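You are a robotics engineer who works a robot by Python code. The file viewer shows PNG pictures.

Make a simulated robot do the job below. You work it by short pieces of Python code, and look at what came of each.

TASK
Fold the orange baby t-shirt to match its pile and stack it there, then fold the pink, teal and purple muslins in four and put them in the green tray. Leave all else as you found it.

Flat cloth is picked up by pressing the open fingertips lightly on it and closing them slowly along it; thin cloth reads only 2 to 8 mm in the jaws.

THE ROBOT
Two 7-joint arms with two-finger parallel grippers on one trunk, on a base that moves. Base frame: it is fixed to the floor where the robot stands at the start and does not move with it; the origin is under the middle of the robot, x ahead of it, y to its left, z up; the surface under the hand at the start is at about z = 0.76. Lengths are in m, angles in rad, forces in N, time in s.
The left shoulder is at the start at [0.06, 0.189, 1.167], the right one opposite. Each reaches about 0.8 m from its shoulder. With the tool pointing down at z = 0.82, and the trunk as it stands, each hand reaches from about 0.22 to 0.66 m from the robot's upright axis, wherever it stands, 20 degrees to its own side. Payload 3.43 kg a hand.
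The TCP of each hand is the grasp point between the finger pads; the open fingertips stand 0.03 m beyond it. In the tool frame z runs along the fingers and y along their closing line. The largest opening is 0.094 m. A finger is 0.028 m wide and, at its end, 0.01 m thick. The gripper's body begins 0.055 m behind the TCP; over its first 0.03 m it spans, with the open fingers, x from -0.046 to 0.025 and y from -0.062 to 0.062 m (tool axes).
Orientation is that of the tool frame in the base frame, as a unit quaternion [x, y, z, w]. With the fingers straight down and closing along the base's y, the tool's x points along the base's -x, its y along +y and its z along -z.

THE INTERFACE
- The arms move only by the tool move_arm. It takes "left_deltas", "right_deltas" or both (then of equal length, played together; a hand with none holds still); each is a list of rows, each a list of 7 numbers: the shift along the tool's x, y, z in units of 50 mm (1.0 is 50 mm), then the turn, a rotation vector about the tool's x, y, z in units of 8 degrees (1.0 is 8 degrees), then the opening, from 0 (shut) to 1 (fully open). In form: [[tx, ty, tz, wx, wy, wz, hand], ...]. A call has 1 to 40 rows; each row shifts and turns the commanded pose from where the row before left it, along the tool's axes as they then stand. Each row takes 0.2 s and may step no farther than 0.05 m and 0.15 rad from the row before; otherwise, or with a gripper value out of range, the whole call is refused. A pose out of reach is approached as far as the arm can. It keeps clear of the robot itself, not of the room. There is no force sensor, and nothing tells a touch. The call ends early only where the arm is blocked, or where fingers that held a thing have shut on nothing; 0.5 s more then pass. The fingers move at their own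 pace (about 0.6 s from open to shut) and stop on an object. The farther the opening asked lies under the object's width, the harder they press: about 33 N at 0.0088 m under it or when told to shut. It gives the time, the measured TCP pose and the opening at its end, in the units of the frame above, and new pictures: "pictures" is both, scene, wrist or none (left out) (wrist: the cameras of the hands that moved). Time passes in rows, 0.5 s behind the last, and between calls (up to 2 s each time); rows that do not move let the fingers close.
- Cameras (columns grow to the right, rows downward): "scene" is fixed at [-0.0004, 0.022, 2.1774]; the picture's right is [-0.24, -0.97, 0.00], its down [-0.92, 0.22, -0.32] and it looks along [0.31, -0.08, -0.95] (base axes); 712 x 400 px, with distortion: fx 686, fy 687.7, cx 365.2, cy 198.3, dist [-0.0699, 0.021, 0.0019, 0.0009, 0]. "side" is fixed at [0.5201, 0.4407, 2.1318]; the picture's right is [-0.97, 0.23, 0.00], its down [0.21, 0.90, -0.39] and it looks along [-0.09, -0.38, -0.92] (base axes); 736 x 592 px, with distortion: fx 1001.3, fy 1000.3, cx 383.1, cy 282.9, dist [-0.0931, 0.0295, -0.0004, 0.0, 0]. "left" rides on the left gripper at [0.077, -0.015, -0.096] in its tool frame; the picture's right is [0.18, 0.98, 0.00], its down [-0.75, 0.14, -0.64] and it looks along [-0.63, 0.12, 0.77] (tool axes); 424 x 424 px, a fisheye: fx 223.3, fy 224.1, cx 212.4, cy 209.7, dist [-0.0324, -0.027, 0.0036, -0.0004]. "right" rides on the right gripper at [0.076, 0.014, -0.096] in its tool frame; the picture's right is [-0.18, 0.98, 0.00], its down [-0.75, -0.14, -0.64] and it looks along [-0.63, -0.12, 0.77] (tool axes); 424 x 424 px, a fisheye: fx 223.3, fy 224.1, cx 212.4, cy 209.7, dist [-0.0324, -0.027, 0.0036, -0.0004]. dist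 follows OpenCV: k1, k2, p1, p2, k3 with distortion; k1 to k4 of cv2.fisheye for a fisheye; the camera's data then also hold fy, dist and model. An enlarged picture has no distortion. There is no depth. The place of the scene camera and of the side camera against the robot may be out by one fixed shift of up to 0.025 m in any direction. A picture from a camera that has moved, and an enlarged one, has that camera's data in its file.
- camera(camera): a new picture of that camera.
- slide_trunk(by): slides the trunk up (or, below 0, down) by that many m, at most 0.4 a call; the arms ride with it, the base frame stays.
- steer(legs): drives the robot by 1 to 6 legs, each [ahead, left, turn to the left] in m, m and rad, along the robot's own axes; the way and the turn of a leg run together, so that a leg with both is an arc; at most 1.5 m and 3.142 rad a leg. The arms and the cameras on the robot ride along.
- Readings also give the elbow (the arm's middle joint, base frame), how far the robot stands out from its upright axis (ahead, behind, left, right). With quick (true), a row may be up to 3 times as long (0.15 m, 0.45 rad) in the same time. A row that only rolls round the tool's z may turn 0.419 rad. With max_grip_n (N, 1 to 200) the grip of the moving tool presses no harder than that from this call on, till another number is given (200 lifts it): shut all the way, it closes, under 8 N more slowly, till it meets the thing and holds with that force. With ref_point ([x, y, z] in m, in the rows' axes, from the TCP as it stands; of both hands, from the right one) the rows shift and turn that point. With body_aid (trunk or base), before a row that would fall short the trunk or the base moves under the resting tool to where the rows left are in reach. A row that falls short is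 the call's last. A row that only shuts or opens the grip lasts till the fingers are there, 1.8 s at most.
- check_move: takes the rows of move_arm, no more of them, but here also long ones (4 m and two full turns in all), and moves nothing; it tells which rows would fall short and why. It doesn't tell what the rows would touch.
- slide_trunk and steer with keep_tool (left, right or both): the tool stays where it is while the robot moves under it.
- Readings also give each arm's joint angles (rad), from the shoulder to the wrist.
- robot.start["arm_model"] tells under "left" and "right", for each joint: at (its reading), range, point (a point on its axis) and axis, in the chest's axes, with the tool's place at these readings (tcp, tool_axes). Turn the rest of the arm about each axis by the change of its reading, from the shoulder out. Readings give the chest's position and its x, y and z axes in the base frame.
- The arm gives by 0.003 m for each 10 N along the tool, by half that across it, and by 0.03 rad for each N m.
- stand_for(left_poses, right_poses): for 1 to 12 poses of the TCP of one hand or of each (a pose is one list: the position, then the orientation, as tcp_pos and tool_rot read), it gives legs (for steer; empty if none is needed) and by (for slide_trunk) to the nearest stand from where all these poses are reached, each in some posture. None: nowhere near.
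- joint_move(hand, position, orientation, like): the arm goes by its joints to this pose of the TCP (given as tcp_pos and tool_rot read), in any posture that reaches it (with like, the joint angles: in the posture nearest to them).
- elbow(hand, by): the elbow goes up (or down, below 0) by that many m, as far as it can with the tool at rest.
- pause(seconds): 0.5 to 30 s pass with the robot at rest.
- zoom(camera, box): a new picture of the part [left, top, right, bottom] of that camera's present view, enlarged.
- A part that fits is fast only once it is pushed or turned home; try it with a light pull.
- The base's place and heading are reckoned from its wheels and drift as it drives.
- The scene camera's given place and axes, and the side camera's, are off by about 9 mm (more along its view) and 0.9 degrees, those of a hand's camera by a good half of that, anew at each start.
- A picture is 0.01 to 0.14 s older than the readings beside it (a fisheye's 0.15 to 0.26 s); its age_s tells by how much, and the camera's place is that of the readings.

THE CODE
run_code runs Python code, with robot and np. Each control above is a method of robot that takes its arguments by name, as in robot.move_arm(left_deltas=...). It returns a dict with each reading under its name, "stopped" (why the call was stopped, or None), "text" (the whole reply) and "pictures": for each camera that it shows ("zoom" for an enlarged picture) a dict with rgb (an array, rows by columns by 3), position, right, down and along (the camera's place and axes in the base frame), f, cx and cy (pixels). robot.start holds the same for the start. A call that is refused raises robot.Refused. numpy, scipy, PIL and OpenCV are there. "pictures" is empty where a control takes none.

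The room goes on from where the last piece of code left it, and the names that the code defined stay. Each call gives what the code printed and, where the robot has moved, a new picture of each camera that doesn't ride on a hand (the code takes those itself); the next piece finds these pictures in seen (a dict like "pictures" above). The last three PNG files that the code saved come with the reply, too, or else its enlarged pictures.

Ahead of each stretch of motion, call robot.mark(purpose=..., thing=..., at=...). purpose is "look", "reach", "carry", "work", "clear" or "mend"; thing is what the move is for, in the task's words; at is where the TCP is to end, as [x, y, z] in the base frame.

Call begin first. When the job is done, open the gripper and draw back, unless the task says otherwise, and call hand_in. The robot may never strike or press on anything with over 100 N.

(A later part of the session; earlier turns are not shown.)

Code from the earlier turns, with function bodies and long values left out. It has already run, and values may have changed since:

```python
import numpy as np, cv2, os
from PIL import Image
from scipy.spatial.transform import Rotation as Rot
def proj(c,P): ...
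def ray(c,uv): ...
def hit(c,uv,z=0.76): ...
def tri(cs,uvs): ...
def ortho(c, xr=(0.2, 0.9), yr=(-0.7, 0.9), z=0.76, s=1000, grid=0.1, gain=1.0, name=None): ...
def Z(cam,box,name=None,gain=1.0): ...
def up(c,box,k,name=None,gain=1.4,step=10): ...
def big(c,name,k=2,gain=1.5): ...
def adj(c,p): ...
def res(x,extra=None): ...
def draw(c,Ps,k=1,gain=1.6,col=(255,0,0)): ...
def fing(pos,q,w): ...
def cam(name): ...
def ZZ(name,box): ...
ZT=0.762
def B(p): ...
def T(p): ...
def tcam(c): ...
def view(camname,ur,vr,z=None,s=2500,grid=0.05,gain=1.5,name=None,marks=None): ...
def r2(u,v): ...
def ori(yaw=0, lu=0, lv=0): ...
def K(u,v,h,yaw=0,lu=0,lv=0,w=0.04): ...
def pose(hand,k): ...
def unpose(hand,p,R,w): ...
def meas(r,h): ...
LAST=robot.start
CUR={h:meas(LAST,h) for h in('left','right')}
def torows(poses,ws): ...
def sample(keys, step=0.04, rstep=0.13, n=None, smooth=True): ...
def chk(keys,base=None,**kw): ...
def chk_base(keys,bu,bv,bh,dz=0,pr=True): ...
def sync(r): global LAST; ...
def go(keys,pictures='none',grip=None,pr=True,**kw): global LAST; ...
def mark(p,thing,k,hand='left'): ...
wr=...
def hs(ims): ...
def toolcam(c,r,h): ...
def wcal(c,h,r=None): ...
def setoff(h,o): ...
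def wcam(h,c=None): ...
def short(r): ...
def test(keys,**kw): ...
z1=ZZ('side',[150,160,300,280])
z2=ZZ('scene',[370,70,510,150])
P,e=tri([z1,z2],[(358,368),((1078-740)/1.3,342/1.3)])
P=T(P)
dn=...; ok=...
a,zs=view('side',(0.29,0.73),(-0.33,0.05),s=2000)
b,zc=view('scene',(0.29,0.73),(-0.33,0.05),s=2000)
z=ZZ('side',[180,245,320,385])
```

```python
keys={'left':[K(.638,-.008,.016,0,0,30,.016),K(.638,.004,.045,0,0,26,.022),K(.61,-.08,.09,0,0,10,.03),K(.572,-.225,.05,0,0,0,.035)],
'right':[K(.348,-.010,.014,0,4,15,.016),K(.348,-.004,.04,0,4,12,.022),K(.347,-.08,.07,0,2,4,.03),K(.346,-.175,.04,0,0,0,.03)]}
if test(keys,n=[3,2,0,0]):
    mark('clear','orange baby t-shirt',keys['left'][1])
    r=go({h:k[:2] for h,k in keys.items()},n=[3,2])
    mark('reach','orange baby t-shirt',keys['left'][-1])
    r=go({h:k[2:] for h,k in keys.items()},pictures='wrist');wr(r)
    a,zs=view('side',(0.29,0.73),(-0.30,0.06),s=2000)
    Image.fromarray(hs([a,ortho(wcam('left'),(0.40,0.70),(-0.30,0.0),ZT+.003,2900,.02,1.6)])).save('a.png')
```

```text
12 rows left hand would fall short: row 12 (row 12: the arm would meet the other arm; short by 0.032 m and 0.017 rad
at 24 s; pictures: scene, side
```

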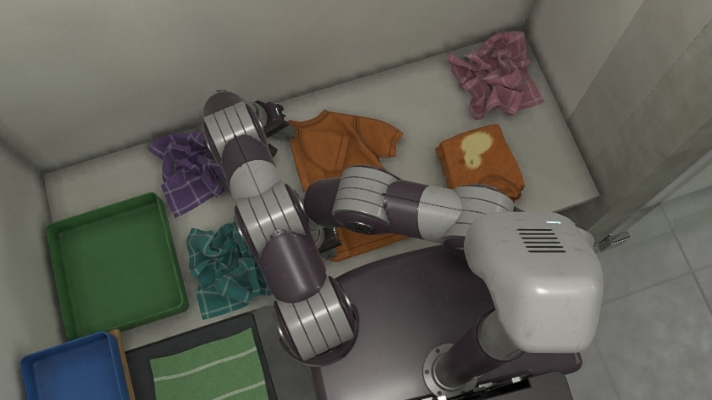

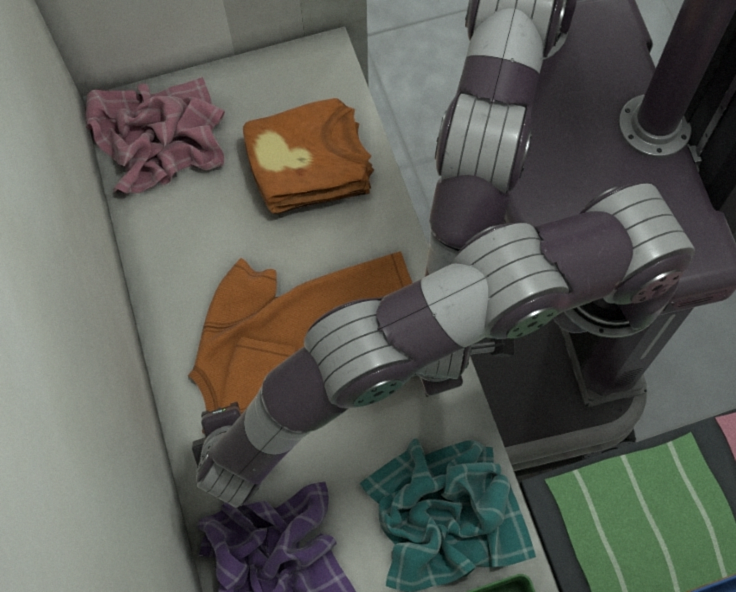

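```python
rel={'left':[K(.638,-.008,.016,0,0,30,.016),K(.638,.004,.045,0,0,26,.022)],'right':[K(.348,-.010,.014,0,4,15,.016),K(.348,-.004,.04,0,4,12,.022)]}
for (u,v) in[(.572,-.235),(.585,-.225),(.60,-.205)]:
  for lv in(0,-6):
    keys={'left':rel['left']+[K(.61,-.08,.09,0,0,10,.03),K(u,v,.04,0,0,0,.035),K(u,v,0.003,0,0,0,.035),K(u,-.15,.09,0,0,0,0),K(u,-.268-v,.02,0,0,20,0)],
    'right':rel['right']+[K(.347,-.10,.06,0,2,0,.03),K(.346,-.18,.03,0,0,lv,.03),K(.346,-.18,0,0,0,lv,.03),K(.346,-.14,.035,0,0,0,0),K(.346,-.095,.015,0,0,15,0)]}
    print(u,v,lv,test(keys,step=.05))
keys={'right':rel['right']+[K(.40,-.12,.07,0,2,0,.03),K(.52,-.22,.06,0,0,0,.03),K(.572,-.235,.03),K(.572,-.235,0),K(.572,-.15,.09),K(.572,-.03,.02,0,0,10)],
'left':rel['left']+[K(.56,.02,.07,0,0,10),K(.41,-.06,.06),K(.346,-.18,.03),K(.346,-.18,0),K(.346,-.14,.035),K(.346,-.095,.015,0,0,20)]}
print('swap',test(keys,step=.05))
```

```text
0.572 -0.235 0 True
0.572 -0.235 -6 True
0.585 -0.225 0 True
0.585 -0.225 -6 True
0.6 -0.205 0 True
0.6 -0.205 -6 True
24 rows right hand would fall short: row 24 (row 24: joint 6 at its end (1 is at the shoulder); short by 0.011 m and 0.017 rad
swap False
at 24 s; pictures: scene, side
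```

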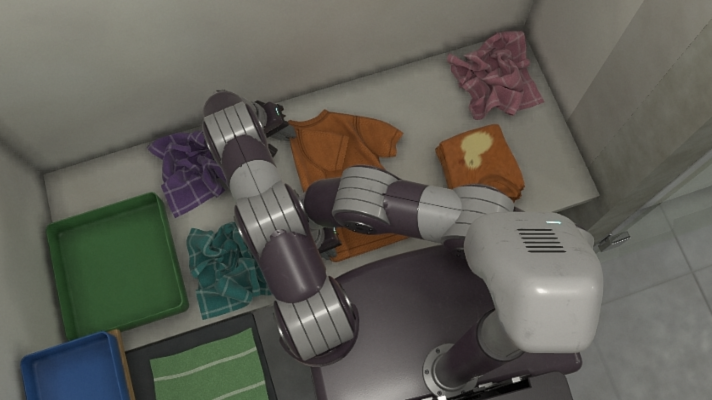

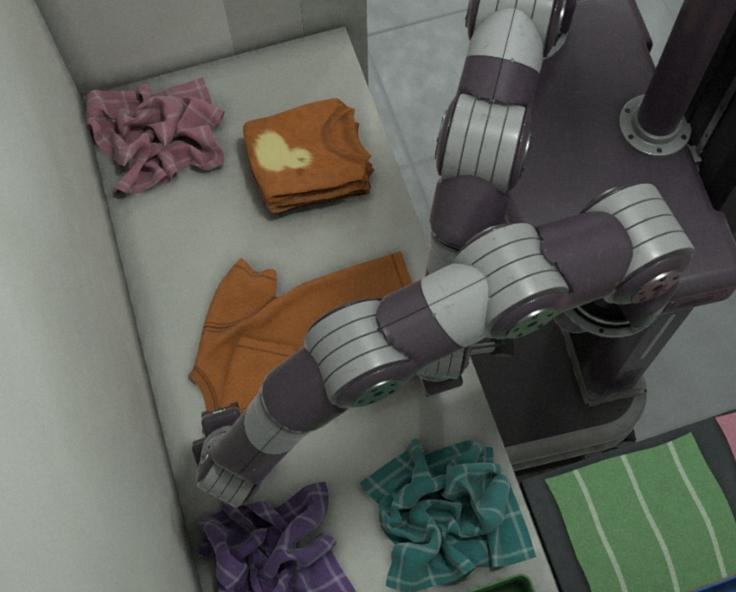

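```python
mark('clear','orange baby t-shirt',rel['left'][1])
r=go(rel,n=[3,2])
keys={'left':[K(.61,-.08,.085,0,0,10,.03),K(.575,-.225,.04,0,0,0,.035)],'right':[K(.347,-.10,.06,0,2,0,.03),K(.346,-.18,.03,0,0,0,.03)]}
if test(keys,step=.045):
    mark('reach','orange baby t-shirt',keys['left'][-1])
    r=go(keys,pictures='wrist',step=.045);wr(r)
    a,zs=view('side',(0.29,0.73),(-0.30,0.06),s=2000)
    Image.fromarray(hs([a,ortho(wcam('left'),(0.40,0.70),(-0.30,0.0),ZT+.003,2900,.02,1.6)])).save('a.png')
```

```text
left 5 rows; meas [ 0.6372  0.004   0.0457  0.2135  0.0971 26.1442  0.0222] err mm [-0.8  0.   0.7]
right 5 rows; meas [ 0.3474 -0.0042  0.0407  0.1046  4.211  11.9937  0.0226] err mm [-0.6 -0.2  0.7]
left 7 rows; meas [ 0.575  -0.2254  0.0409 -0.0417  0.1197  0.1092  0.0343] err mm [ 0.  -0.4  0.9]
right 7 rows; meas [ 0.3452 -0.1813  0.031  -0.0417  0.3486  0.0988  0.0285] err mm [-0.8 -1.3  1. ]
at 29 s; pictures: scene, side, w.png, a.png
```

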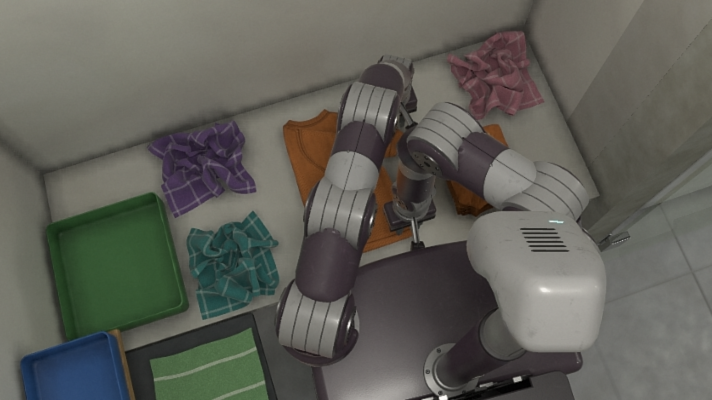

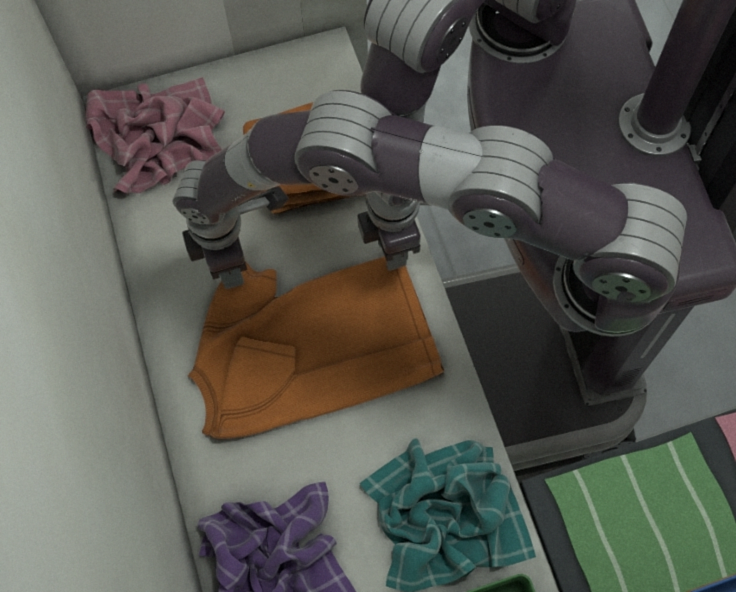

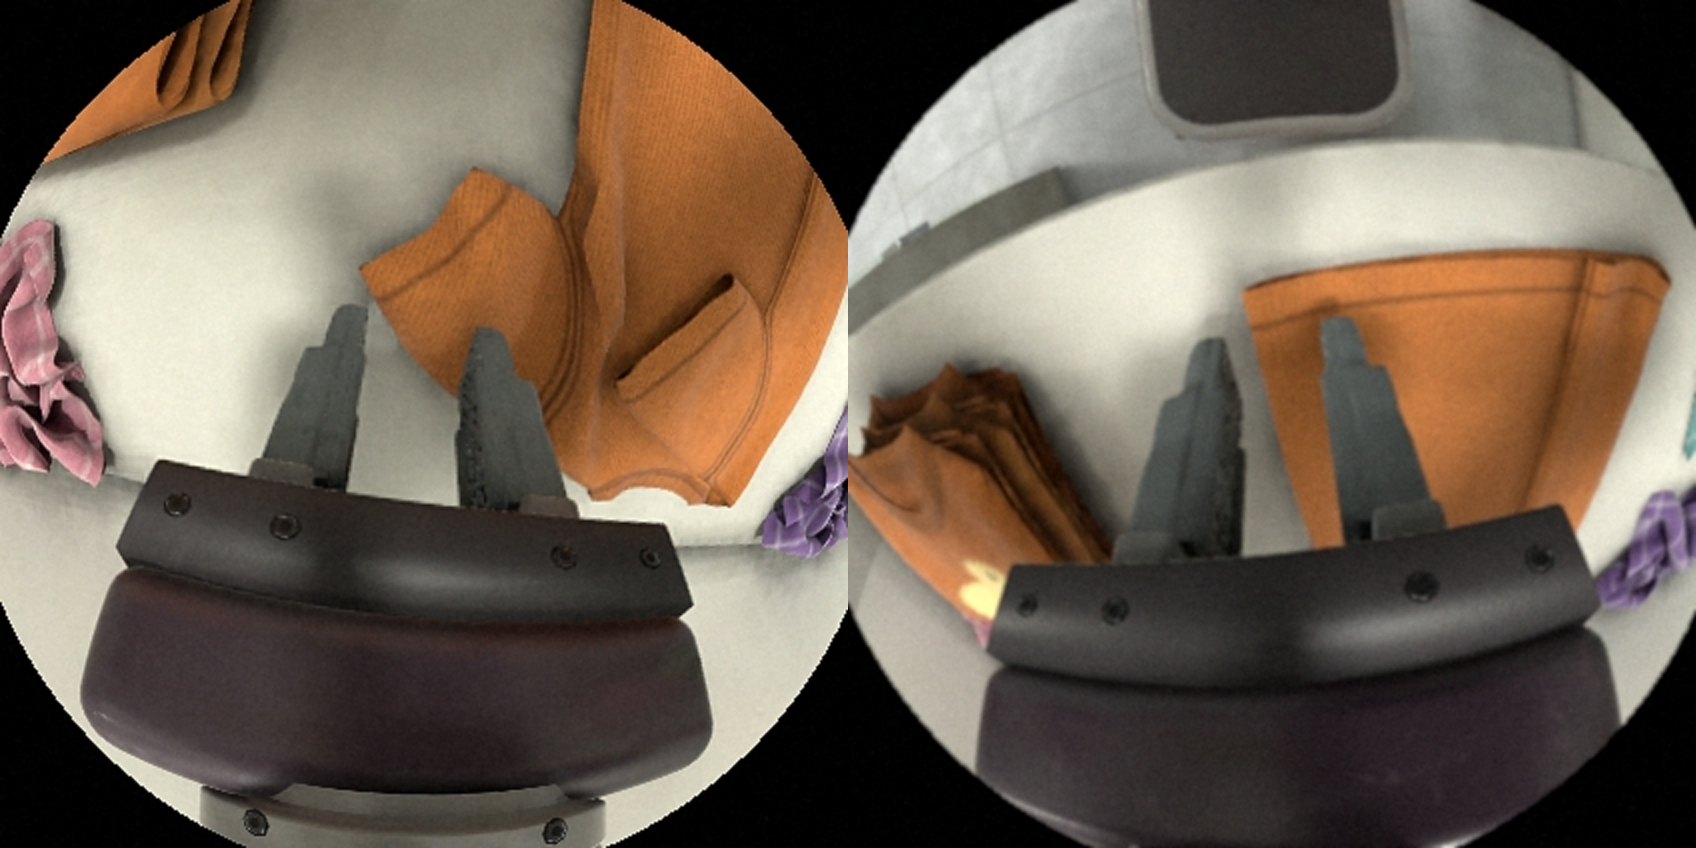

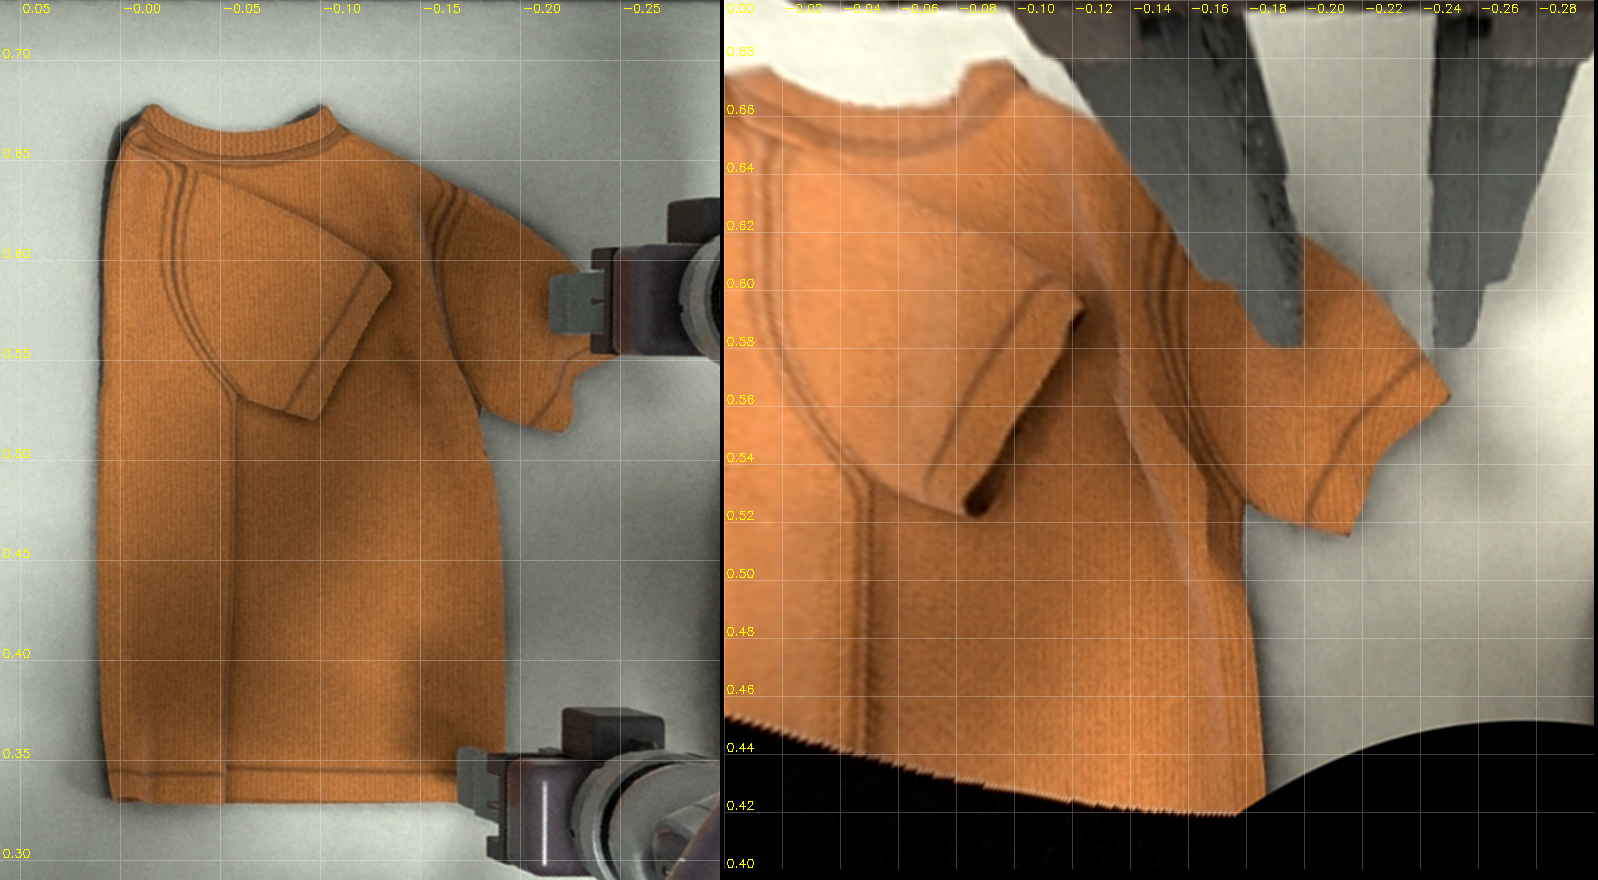

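```python
keys={'left':[K(.567,-.233,.012,0,0,0,.034),K(.567,-.233,.0012,0,0,0,.034)],'right':[K(.346,-.180,.010,0,0,0,.03),K(.346,-.180,-.001,0,0,0,.03)]}
r=go(keys,step=[.03,.008])
keys={'left':[K(.567,-.2345,.0012,0,0,0,0)],'right':[K(.346,-.167,-.001,0,0,0,0)]}
r=go(keys,n=[6],pictures='wrist');wr(r);print(r['t'])
a,zs=view('side',(0.29,0.73),(-0.30,0.06),s=2000,name='a.png')
```

```text
left 4 rows; meas [ 0.5675 -0.2319  0.0054 -0.0417  0.1197  0.1092  0.0343] err mm [0.5 1.1 4.2]
right 4 rows; meas [ 0.345  -0.181   0.0011  0.0728  0.3485  0.0991  0.0285] err mm [-1.  -1.   2.1]
STOPPED t: 35.0
left_tcp_pos: [0.5916, -0.1804, 0.7976]
left_tool_rot: [-0.048, 0.999, 0.0, -0.002]
left_grip_width: 0.0055
left_joint angles: [-0.513, 1.267, 0.152, 1.121, 0.003, 0.606, 0.604]
left_elbow: [0.4321, -0.0912, 1.207]
right_tcp_pos: [0.362, -0.1457, 0.7919]
right_tool_rot: [-0.044, 0.999, -0.001, -0.004]
right_grip_width: 0.0055
right_joint angles: [-0.698, 0.469, 1.154, 1.513, 0.169, 0.014, 0.442]
right_elbow: [0.334, -0.1681, 1.268]
left joints allow a turn about the tool's z of: [3.491, -2.269]
right joints allow a turn about the tool's z of: [0.0, -0.524]
trunk travel left (down, up): [-0.742, 0.248]
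robot x, y, heading: [0.0998, -0.1221, 0.001]
stands out: [0.55, 0.25, 0.28, 0.28]
chest position: [0.1007, -0.1268, 1.1692]
chest axes: [[1.0, 0.001, -0.0016], [-0.001, 1.0, 0.0002], [0.0016, -0.0002, 1.0]]
stopped in row 6 (left hand): the arm was blocked; the commanded pose is now the measured one
35.0
at 35 s; pictures: scene, side, w.png, a.png
```

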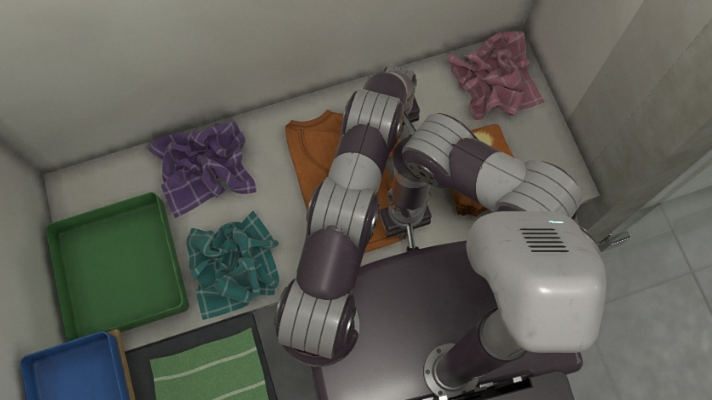

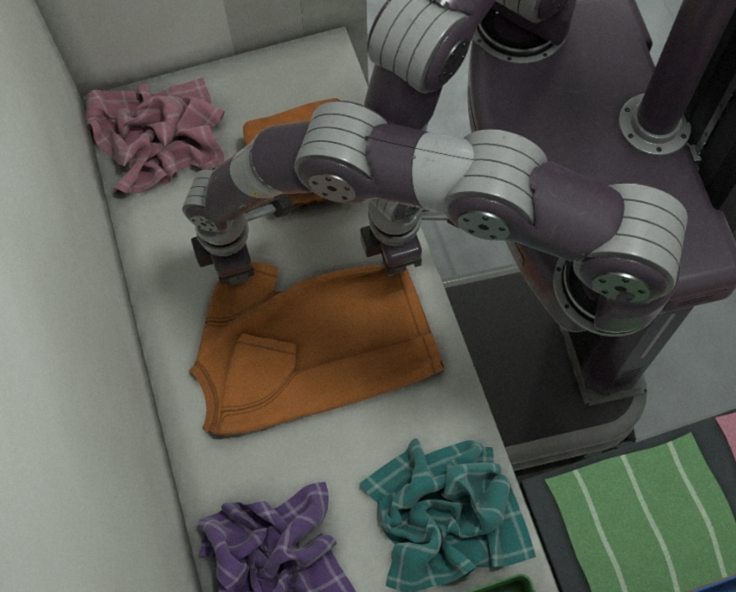

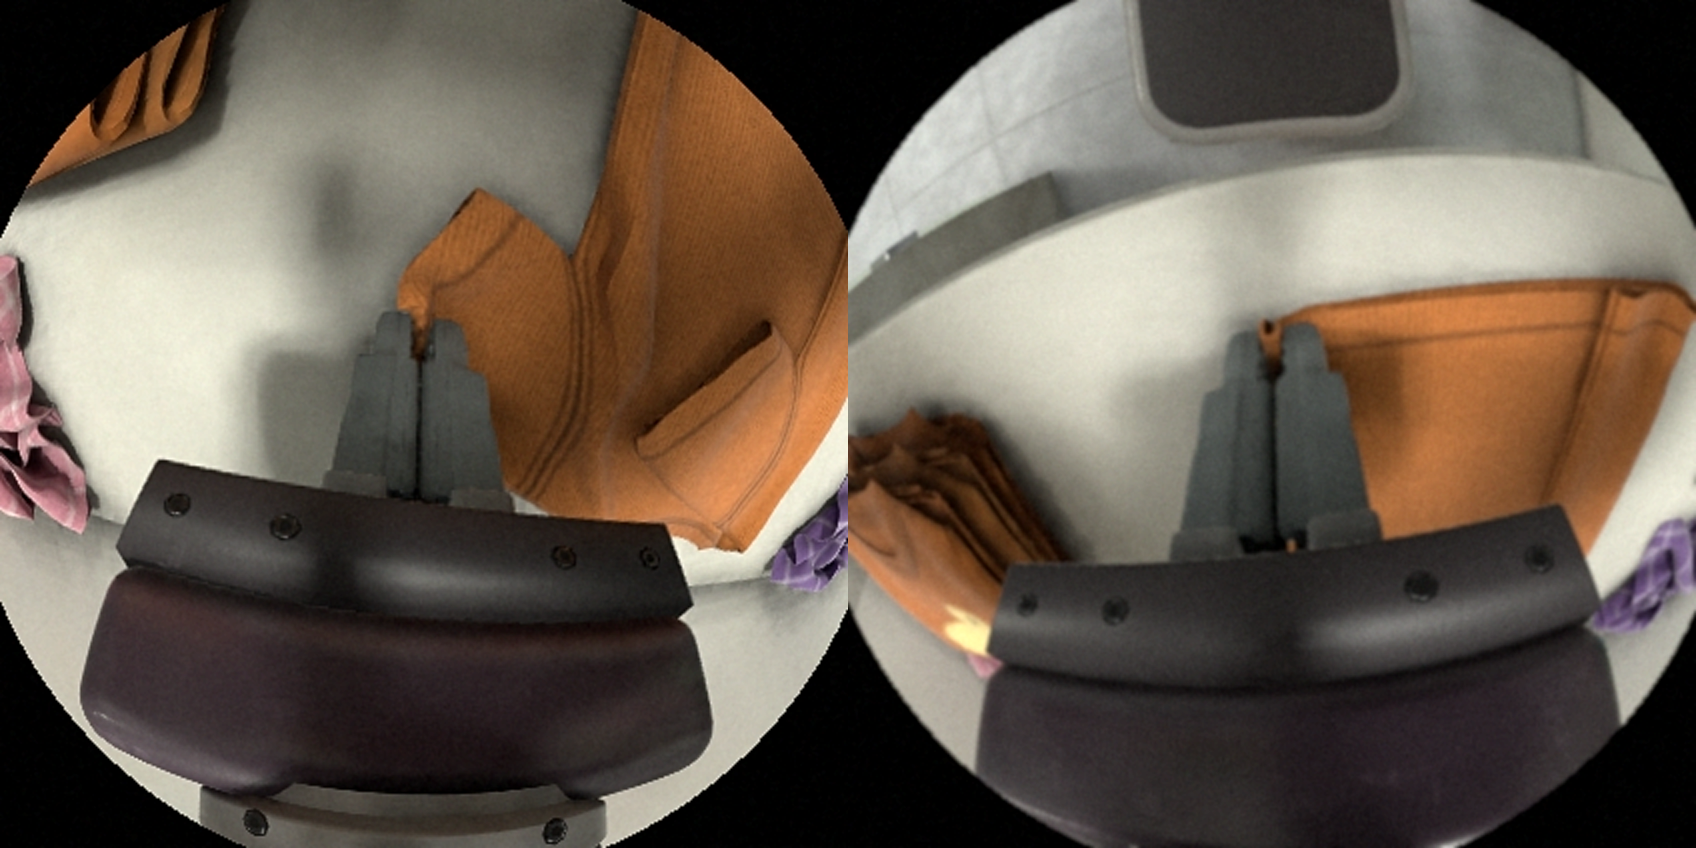

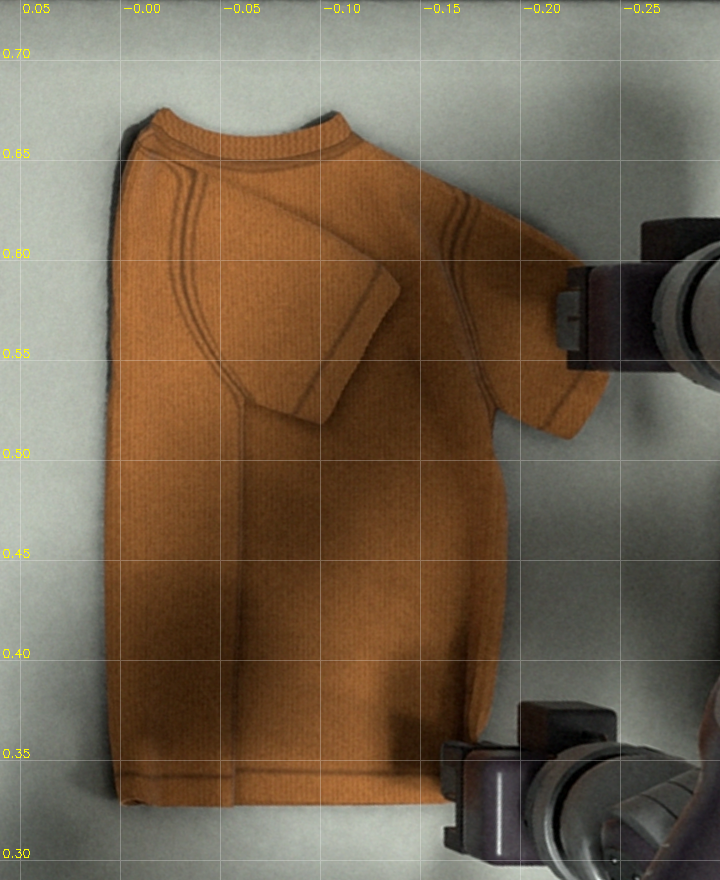

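```python
print(CUR)
for h in CUR: CUR[h][6]=0
keys={'left':[K(.570,-.222,.045,0,0,0,0),K(.576,-.15,.088,0,0,8,0),K(.578,-.08,.066,0,0,20,0),K(.578,-.046,.026,0,0,30,0)],
'right':[K(.346,-.172,.017,0,0,0,0),K(.346,-.148,.032,0,1,8,0),K(.346,-.124,.028,0,3,18,0),K(.346,-.113,.020,0,4,26,0)]}
if test(keys,step=.022):
    mark('work','orange baby t-shirt',keys['left'][-1])
    r=go(keys,step=.022,pictures='wrist');wr(r)
    a,zs=view('side',(0.29,0.73),(-0.25,0.06),s=2000);b,zs=view('scene',(0.29,0.73),(-0.25,0.06),s=2000);Image.fromarray(hs([a,b])).save('a.png')
```

```text
{'left': array([ 0.5677, -0.2303,  0.0066,  0.3017,  0.2289, -0.0098,  0.0055]), 'right': array([ 0.3441, -0.174 ,  0.0019, -0.1562,  0.4632,  0.0931,  0.0055])}
left 13 rows; meas [ 0.5779 -0.0467  0.0253 -0.0972 -0.1179 30.0549  0.0031] err mm [-0.1 -0.7 -0.7]
right 13 rows; meas [ 0.3459 -0.1132  0.0199 -0.2567  3.9041 26.0798  0.0023] err mm [-0.1 -0.2 -0.1]
at 39 s; pictures: scene, side, w.png, a.png
```

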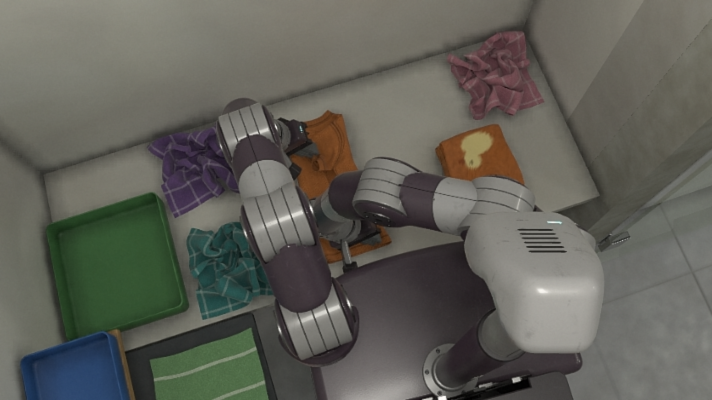

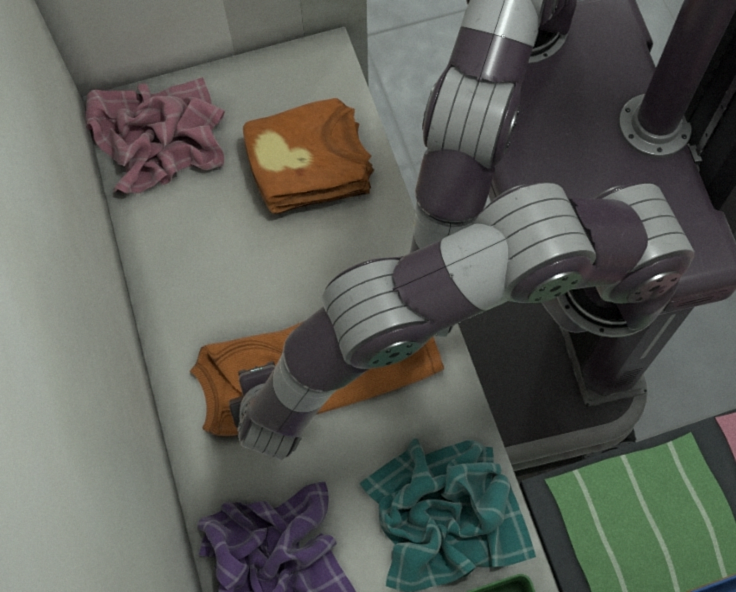

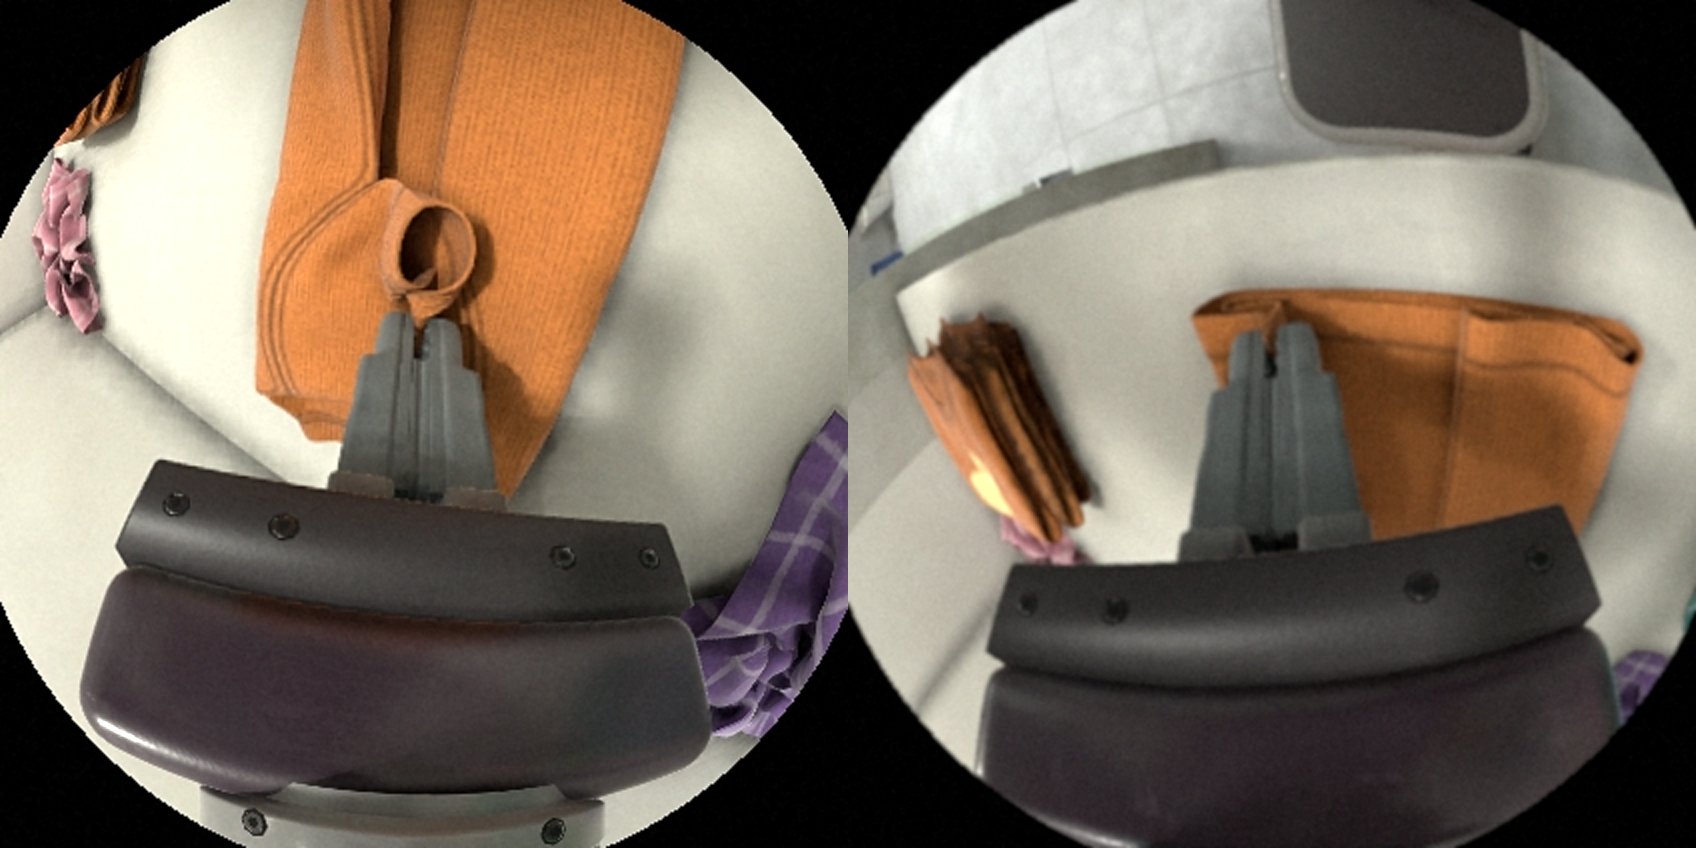

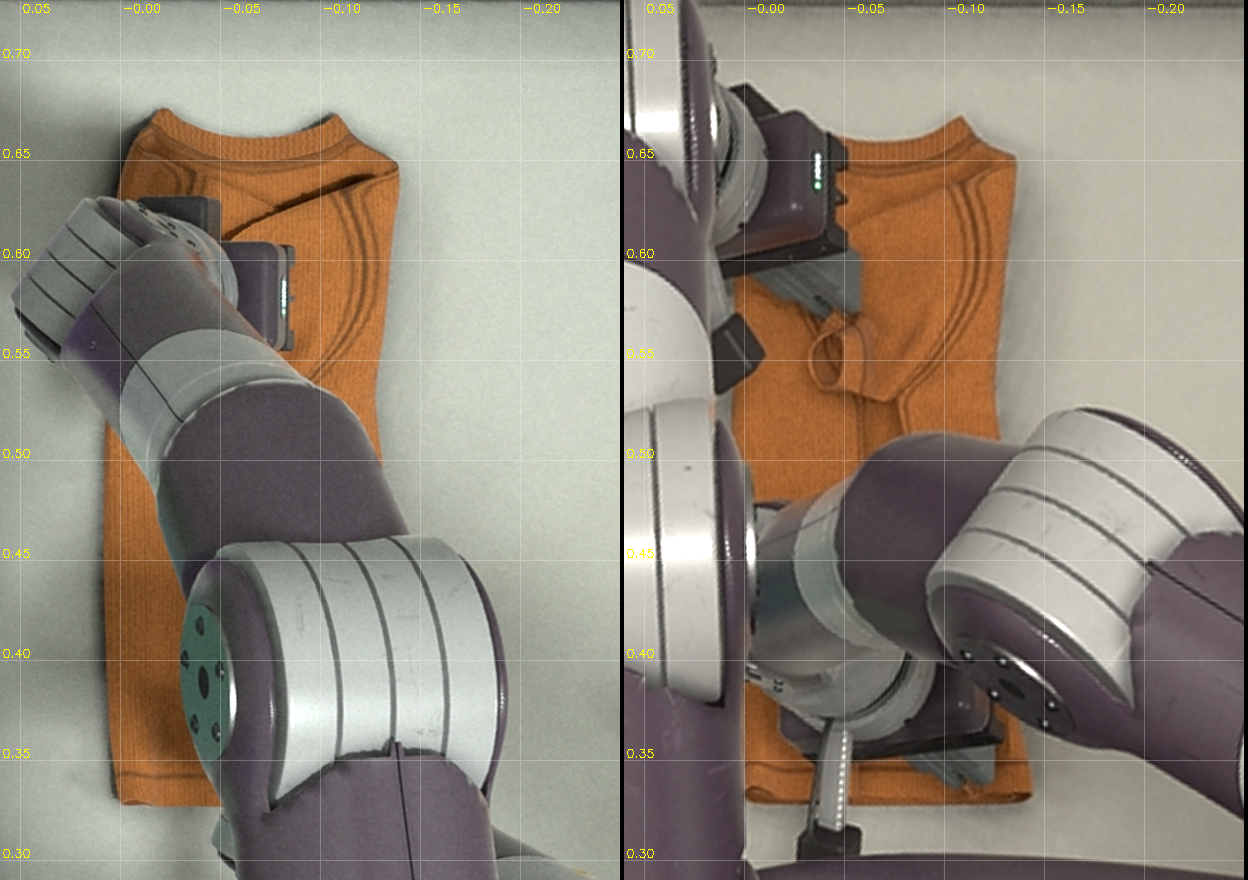

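```python
rel={'left':[K(.578,-.044,.024,0,0,30,.016),K(.578,-.03,.06,0,0,26,.022)],'right':[K(.346,-.108,.020,0,4,26,.016),K(.346,-.098,.05,0,4,20,.022)]}
def pair(u,v,h,lu=0,w=0,sp=.108,out=0,yaw=0):
    c,s=np.cos(np.radians(yaw)),np.sin(np.radians(yaw))
    return K(u-s*sp/2,v+c*sp/2,h,-90+yaw,lu,out,w),K(u+s*sp/2,v-c*sp/2,h,90+yaw,lu,-out,w)
def PP(lst): return {'left':[a for a,b in lst],'right':[b for a,b in lst]}
def cat(*ds): return {h:sum([list(d[h]) for d in ds],[]) for h in ds[0]}
for out in(0,3,6):
    app={'left':[K(.61,.01,.085,-45,0,12,.04)],'right':[K(.50,-.16,.085,45,0,0,.04)]}
    p1=PP([pair(.652,-.07,.04,w=.05,out=out),pair(.652,-.07,0.004,w=.05,out=out)])
    p2=PP([pair(.6,-.07,.08,out=out),pair(.49,-.07,.13,out=out),pair(.40,-.07,.08,-8,out=out),pair(.36,-.07,.025,-12,out=out),pair(.34,-.07,0,0,.06,out=out)])
    p3=PP([pair(.38,-.07,.08,out=out),pair(.47,-.12,.22,out=out),pair(.50,-.375,.24,out=out),pair(.42,-.375,.15,-8,out=out),pair(.36,-.375,.085,-15,out=out)])
    print(out,test(cat(rel,app,p1)),test(cat(rel,app,p1,p2)),test(cat(rel,app,p1,p2,p3)))
```

```text
34 rows left hand would fall short: row 30 (row 30: joint 3 at its end (1 is at the shoulder); short by 0.017 m and 0.017 rad
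28 rows left hand would fall short: row 15, 20, 21, 22, 23, 24, 25, 26, 27, 28 (row 15: joint 3 at its end (1 is at the shoulder); short by 0.02 m and 0.035 rad; the last pose is in reach with the trunk moved by -0.25 m | right hand would fall short: row 28 (row 28: joint 2, 7 at its end (1 is at the shoulder); short by 0.021 m and 0.035 rad
0 True False False
34 rows left hand would fall short: row 30 (row 30: joint 3 at its end (1 is at the shoulder); short by 0.02 m and 0.017 rad
28 rows left hand would fall short: row 20, 21, 22, 23, 24, 25, 26, 27, 28 (row 20: joint 5 at its end (1 is at the shoulder); short by 0.045 m and 0.0 rad; the last pose is in reach with the trunk moved by -0.25 m | right hand would fall short: row 19, 20, 21, 22, 23, 24, 25, 26 (row 19: joint 5 at its end (1 is at the shoulder); short by 0.026 m and 0.0 rad
3 True False False
34 rows left hand would fall short: row 30, 31 (row 30: joint 2, 3 at its end (1 is at the shoulder); short by 0.025 m and 0.035 rad
28 rows left hand would fall short: row 15, 16, 22, 23, 24, 25 (row 15: joint 3 at its end (1 is at the shoulder); short by 0.023 m and 0.035 rad; the last pose is in reach with the trunk moved by -0.25 m | right hand would fall short: row 20, 21, 22, 23, 24, 25, 26 (row 20: joint 5 at its end (1 is at the shoulder); short by 0.033 m and 0.0 rad
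6 True False False
at 39 s; pictures: scene, side
```

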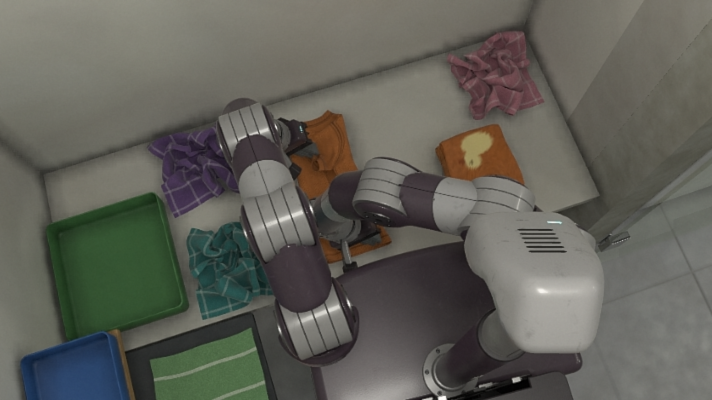

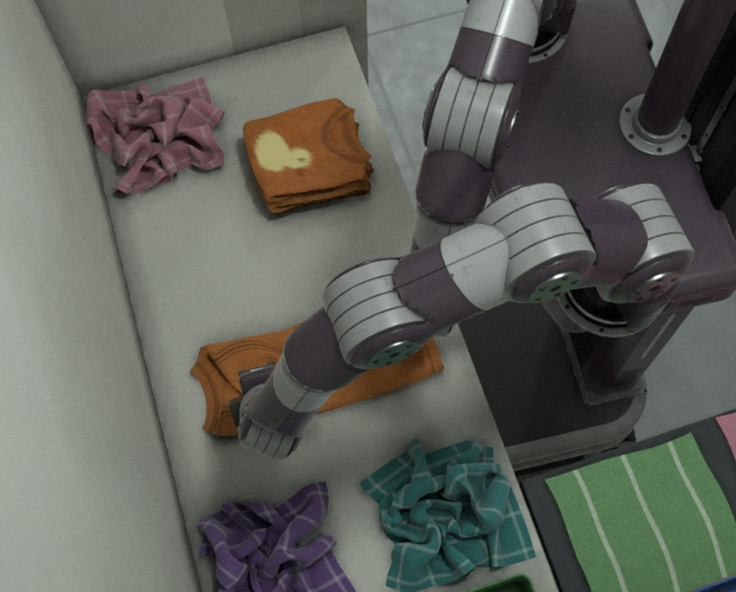

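```python
def testb(keys,du=0,dv=0,dh=0,dz=0,pr=True):
    # keys only (long rows), as if the base were shifted by du,dv (table axes), turned dh, trunk dz
    x,y,hd=LAST['robot x, y, heading'];pn=np.array([x,y,0]);Rd=Rot.from_euler('z',dh,degrees=True).as_matrix();a={}
    for h,ks in keys.items():
        ps=[pose(h,CUR[h])]+[(pn+Rd.T@(pose(h,k)[0]-pn-B([du,dv,dz])),Rd.T@pose(h,k)[1]) for k in ks]
        a[h+'_deltas']=torows(ps,[k[6] for k in ks])
    r=robot.check_move(**a);ok='every row' in r['text']
    if pr: print((du,dv,dh,dz),'ok' if ok else short(r))
    return ok
app={'left':[K(.56,.01,.085,-45,0,5,.04)],'right':[K(.50,-.16,.085,45,0,0,.04)]}
for lu in(0,-8):
  print('lu',lu)
  p1=PP([pair(.652,-.07,.04,w=.05),pair(.652,-.07,0.004,w=.05)])
  p2=PP([pair(.49,-.07,.13),pair(.40,-.07,.08,lu/2),pair(.365,-.07,.025,lu),pair(.34,-.07,0,0,.06)])
  p3=PP([pair(.40,-.07,.10),pair(.49,-.12,.22),pair(.50,-.375,.24),pair(.42,-.375,.15,lu/2),pair(.365,-.375,.085,lu)])
  for dz in(0,.05,.1): testb(cat(app,p1,p2,p3),dz=dz)
p3=PP([pair(.50,-.25,.24),pair(.50,-.375,.24),pair(.42,-.375,.15,-10),pair(.365,-.375,.085,-25)])
for du,dv,dz in[(-.06,0,0),(-.06,-.08,0),(-.1,-.1,0),(0,0,.15),(0,0,.22)]: testb(cat(app,p3),du,dv,0,dz)
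```

```text
lu 0
(0, 0, 0, 0) ok
(0, 0, 0, 0.05) left hand would fall short: row 7 (row 7: the arm would meet the other arm; short by 0.013 m and 0.0 rad; the last pose is in reach with the trunk moved by -0.15 m | right hand would fall short: row 2, 3 (row 2: joint 6 at its end (1 is at the shoulder); short by 0.004 m and 0.017 rad
(0, 0, 0, 0.1) left hand would fall short: row 7, 8 (row 7: the arm would meet the other arm; short by 0.035 m and 0.0 rad; the last pose is in reach with the trunk moved by -0.2 m | right hand would fall short: row 2, 3 (row 2: joint 6 at its end (1 is at the shoulder); short by 0.016 m and 0.07 rad
lu -8
(0, 0, 0, 0) left hand would fall short: row 6, 9, 10, 11, 12 (row 6: joint 3 at its end (1 is at the shoulder); short by 0.029 m and 0.035 rad; the last pose is in reach with the trunk moved by -0.15 m
(0, 0, 0, 0.05) right hand would fall short: row 2, 3 (row 2: joint 6 at its end (1 is at the shoulder); short by 0.004 m and 0.017 rad
(0, 0, 0, 0.1) right hand would fall short: row 2, 3, 12 (row 2: joint 6 at its end (1 is at the shoulder); short by 0.016 m and 0.07 rad
(-0.06, 0, 0, 0) left hand would fall short: row 3 (row 3: joint 6 at its end (1 is at the shoulder); short by 0.071 m and 0.0 rad; the last pose is in reach with the trunk moved by -0.2 m | right hand would fall short: row 5 (row 5: joint 2, 3, 7 at its end (1 is at the shoulder); short by 0.029 m and 0.087 rad
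(-0.06, -0.08, 0, 0) right hand would fall short: row 5 (row 5: joint 2 at its end (1 is at the shoulder); short by 0.033 m and 0.105 rad
(-0.1, -0.1, 0, 0) left hand would fall short: row 3 (row 3: joint 6 at its end (1 is at the shoulder); short by 0.032 m and 0.0 rad; the last pose is in reach with the trunk moved by -0.1 m
(0, 0, 0, 0.15) left hand would fall short: row 5 (row 5: the arm would meet the robot's body; short by 0.017 m and 0.052 rad; the last pose is in reach with the trunk moved by -0.45 m | right hand would fall short: row 5 (row 5: joint 3 at its end (1 is at the shoulder); short by 0.089 m and 0.262 rad
(0, 0, 0, 0.22) left hand would fall short: row 5 (row 5: the arm would meet the robot's body; short by 0.022 m and 0.07 rad; the last pose is in reach with the trunk moved by -0.5 m | right hand would fall short: row 5 (row 5: joint 3, 7 at its end (1 is at the shoulder); short by 0.093 m and 0.279 rad
at 39 s; pictures: scene, side
```

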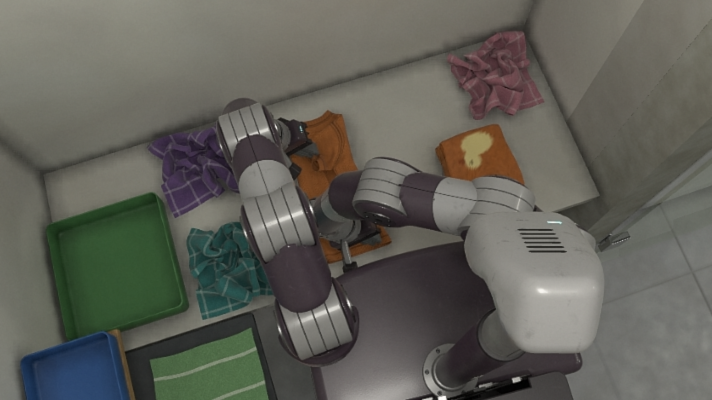

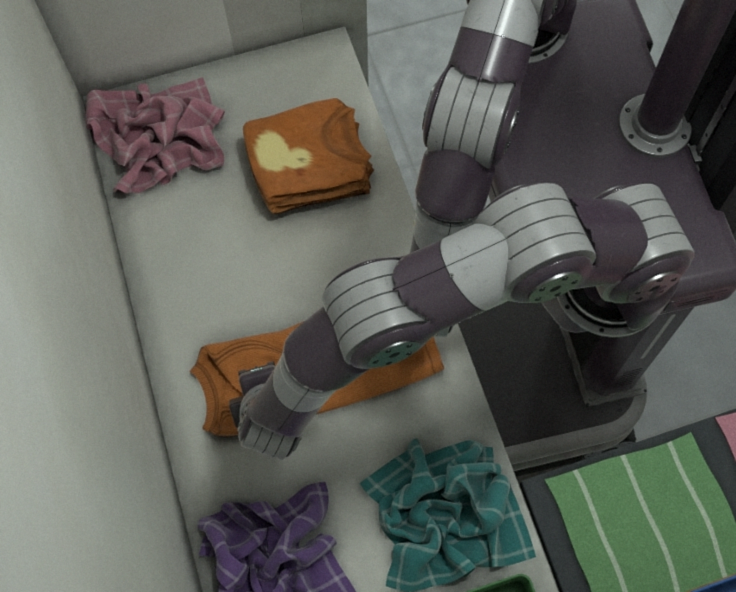

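```python
app={'left':[K(.61,.01,.08,-45,0,12,.04)],'right':[K(.50,-.15,.075,45,0,0,.04)]}
p1=PP([pair(.652,-.07,.035,w=.05)])
if test(cat(rel,app,p1)):
    mark('clear','orange baby t-shirt',rel['left'][1]);r=go(rel,n=[3,2])
    mark('reach','orange baby t-shirt',p1['left'][-1]);r=go(cat(app,p1),pictures='wrist',rstep=.14);wr(r)
    a,zs=view('side',(0.29,0.73),(-0.25,0.06),s=2000);b,zs=view('scene',(0.29,0.73),(-0.25,0.06),s=2000);Image.fromarray(hs([a,b])).save('a.png')
    Image.fromarray(hs([ortho(wcam(h),(0.52,0.72),(-0.17,0.03),ZT+.006,4000,.02,1.6) for h in('left','right')])).save('b.png')
```

```text
left 5 rows; meas [ 0.5777 -0.0307  0.0594 -0.0269  0.0206 25.7911  0.0226] err mm [-0.3 -0.7 -0.6]
right 5 rows; meas [ 0.3463 -0.0973  0.0494  0.0421  4.0197 20.1155  0.0226] err mm [ 0.3  0.7 -0.6]
left 13 rows; meas [  0.6518  -0.0172   0.034  -90.0096  -0.1546   0.1693   0.0495] err mm [-0.2 -1.2 -1. ]
right 13 rows; meas [ 0.6525 -0.1246  0.0346 90.0677  0.     -0.      0.0499] err mm [ 0.5 -0.6 -0.4]
at 45 s; pictures: scene, side, w.png, a.png, b.png
```

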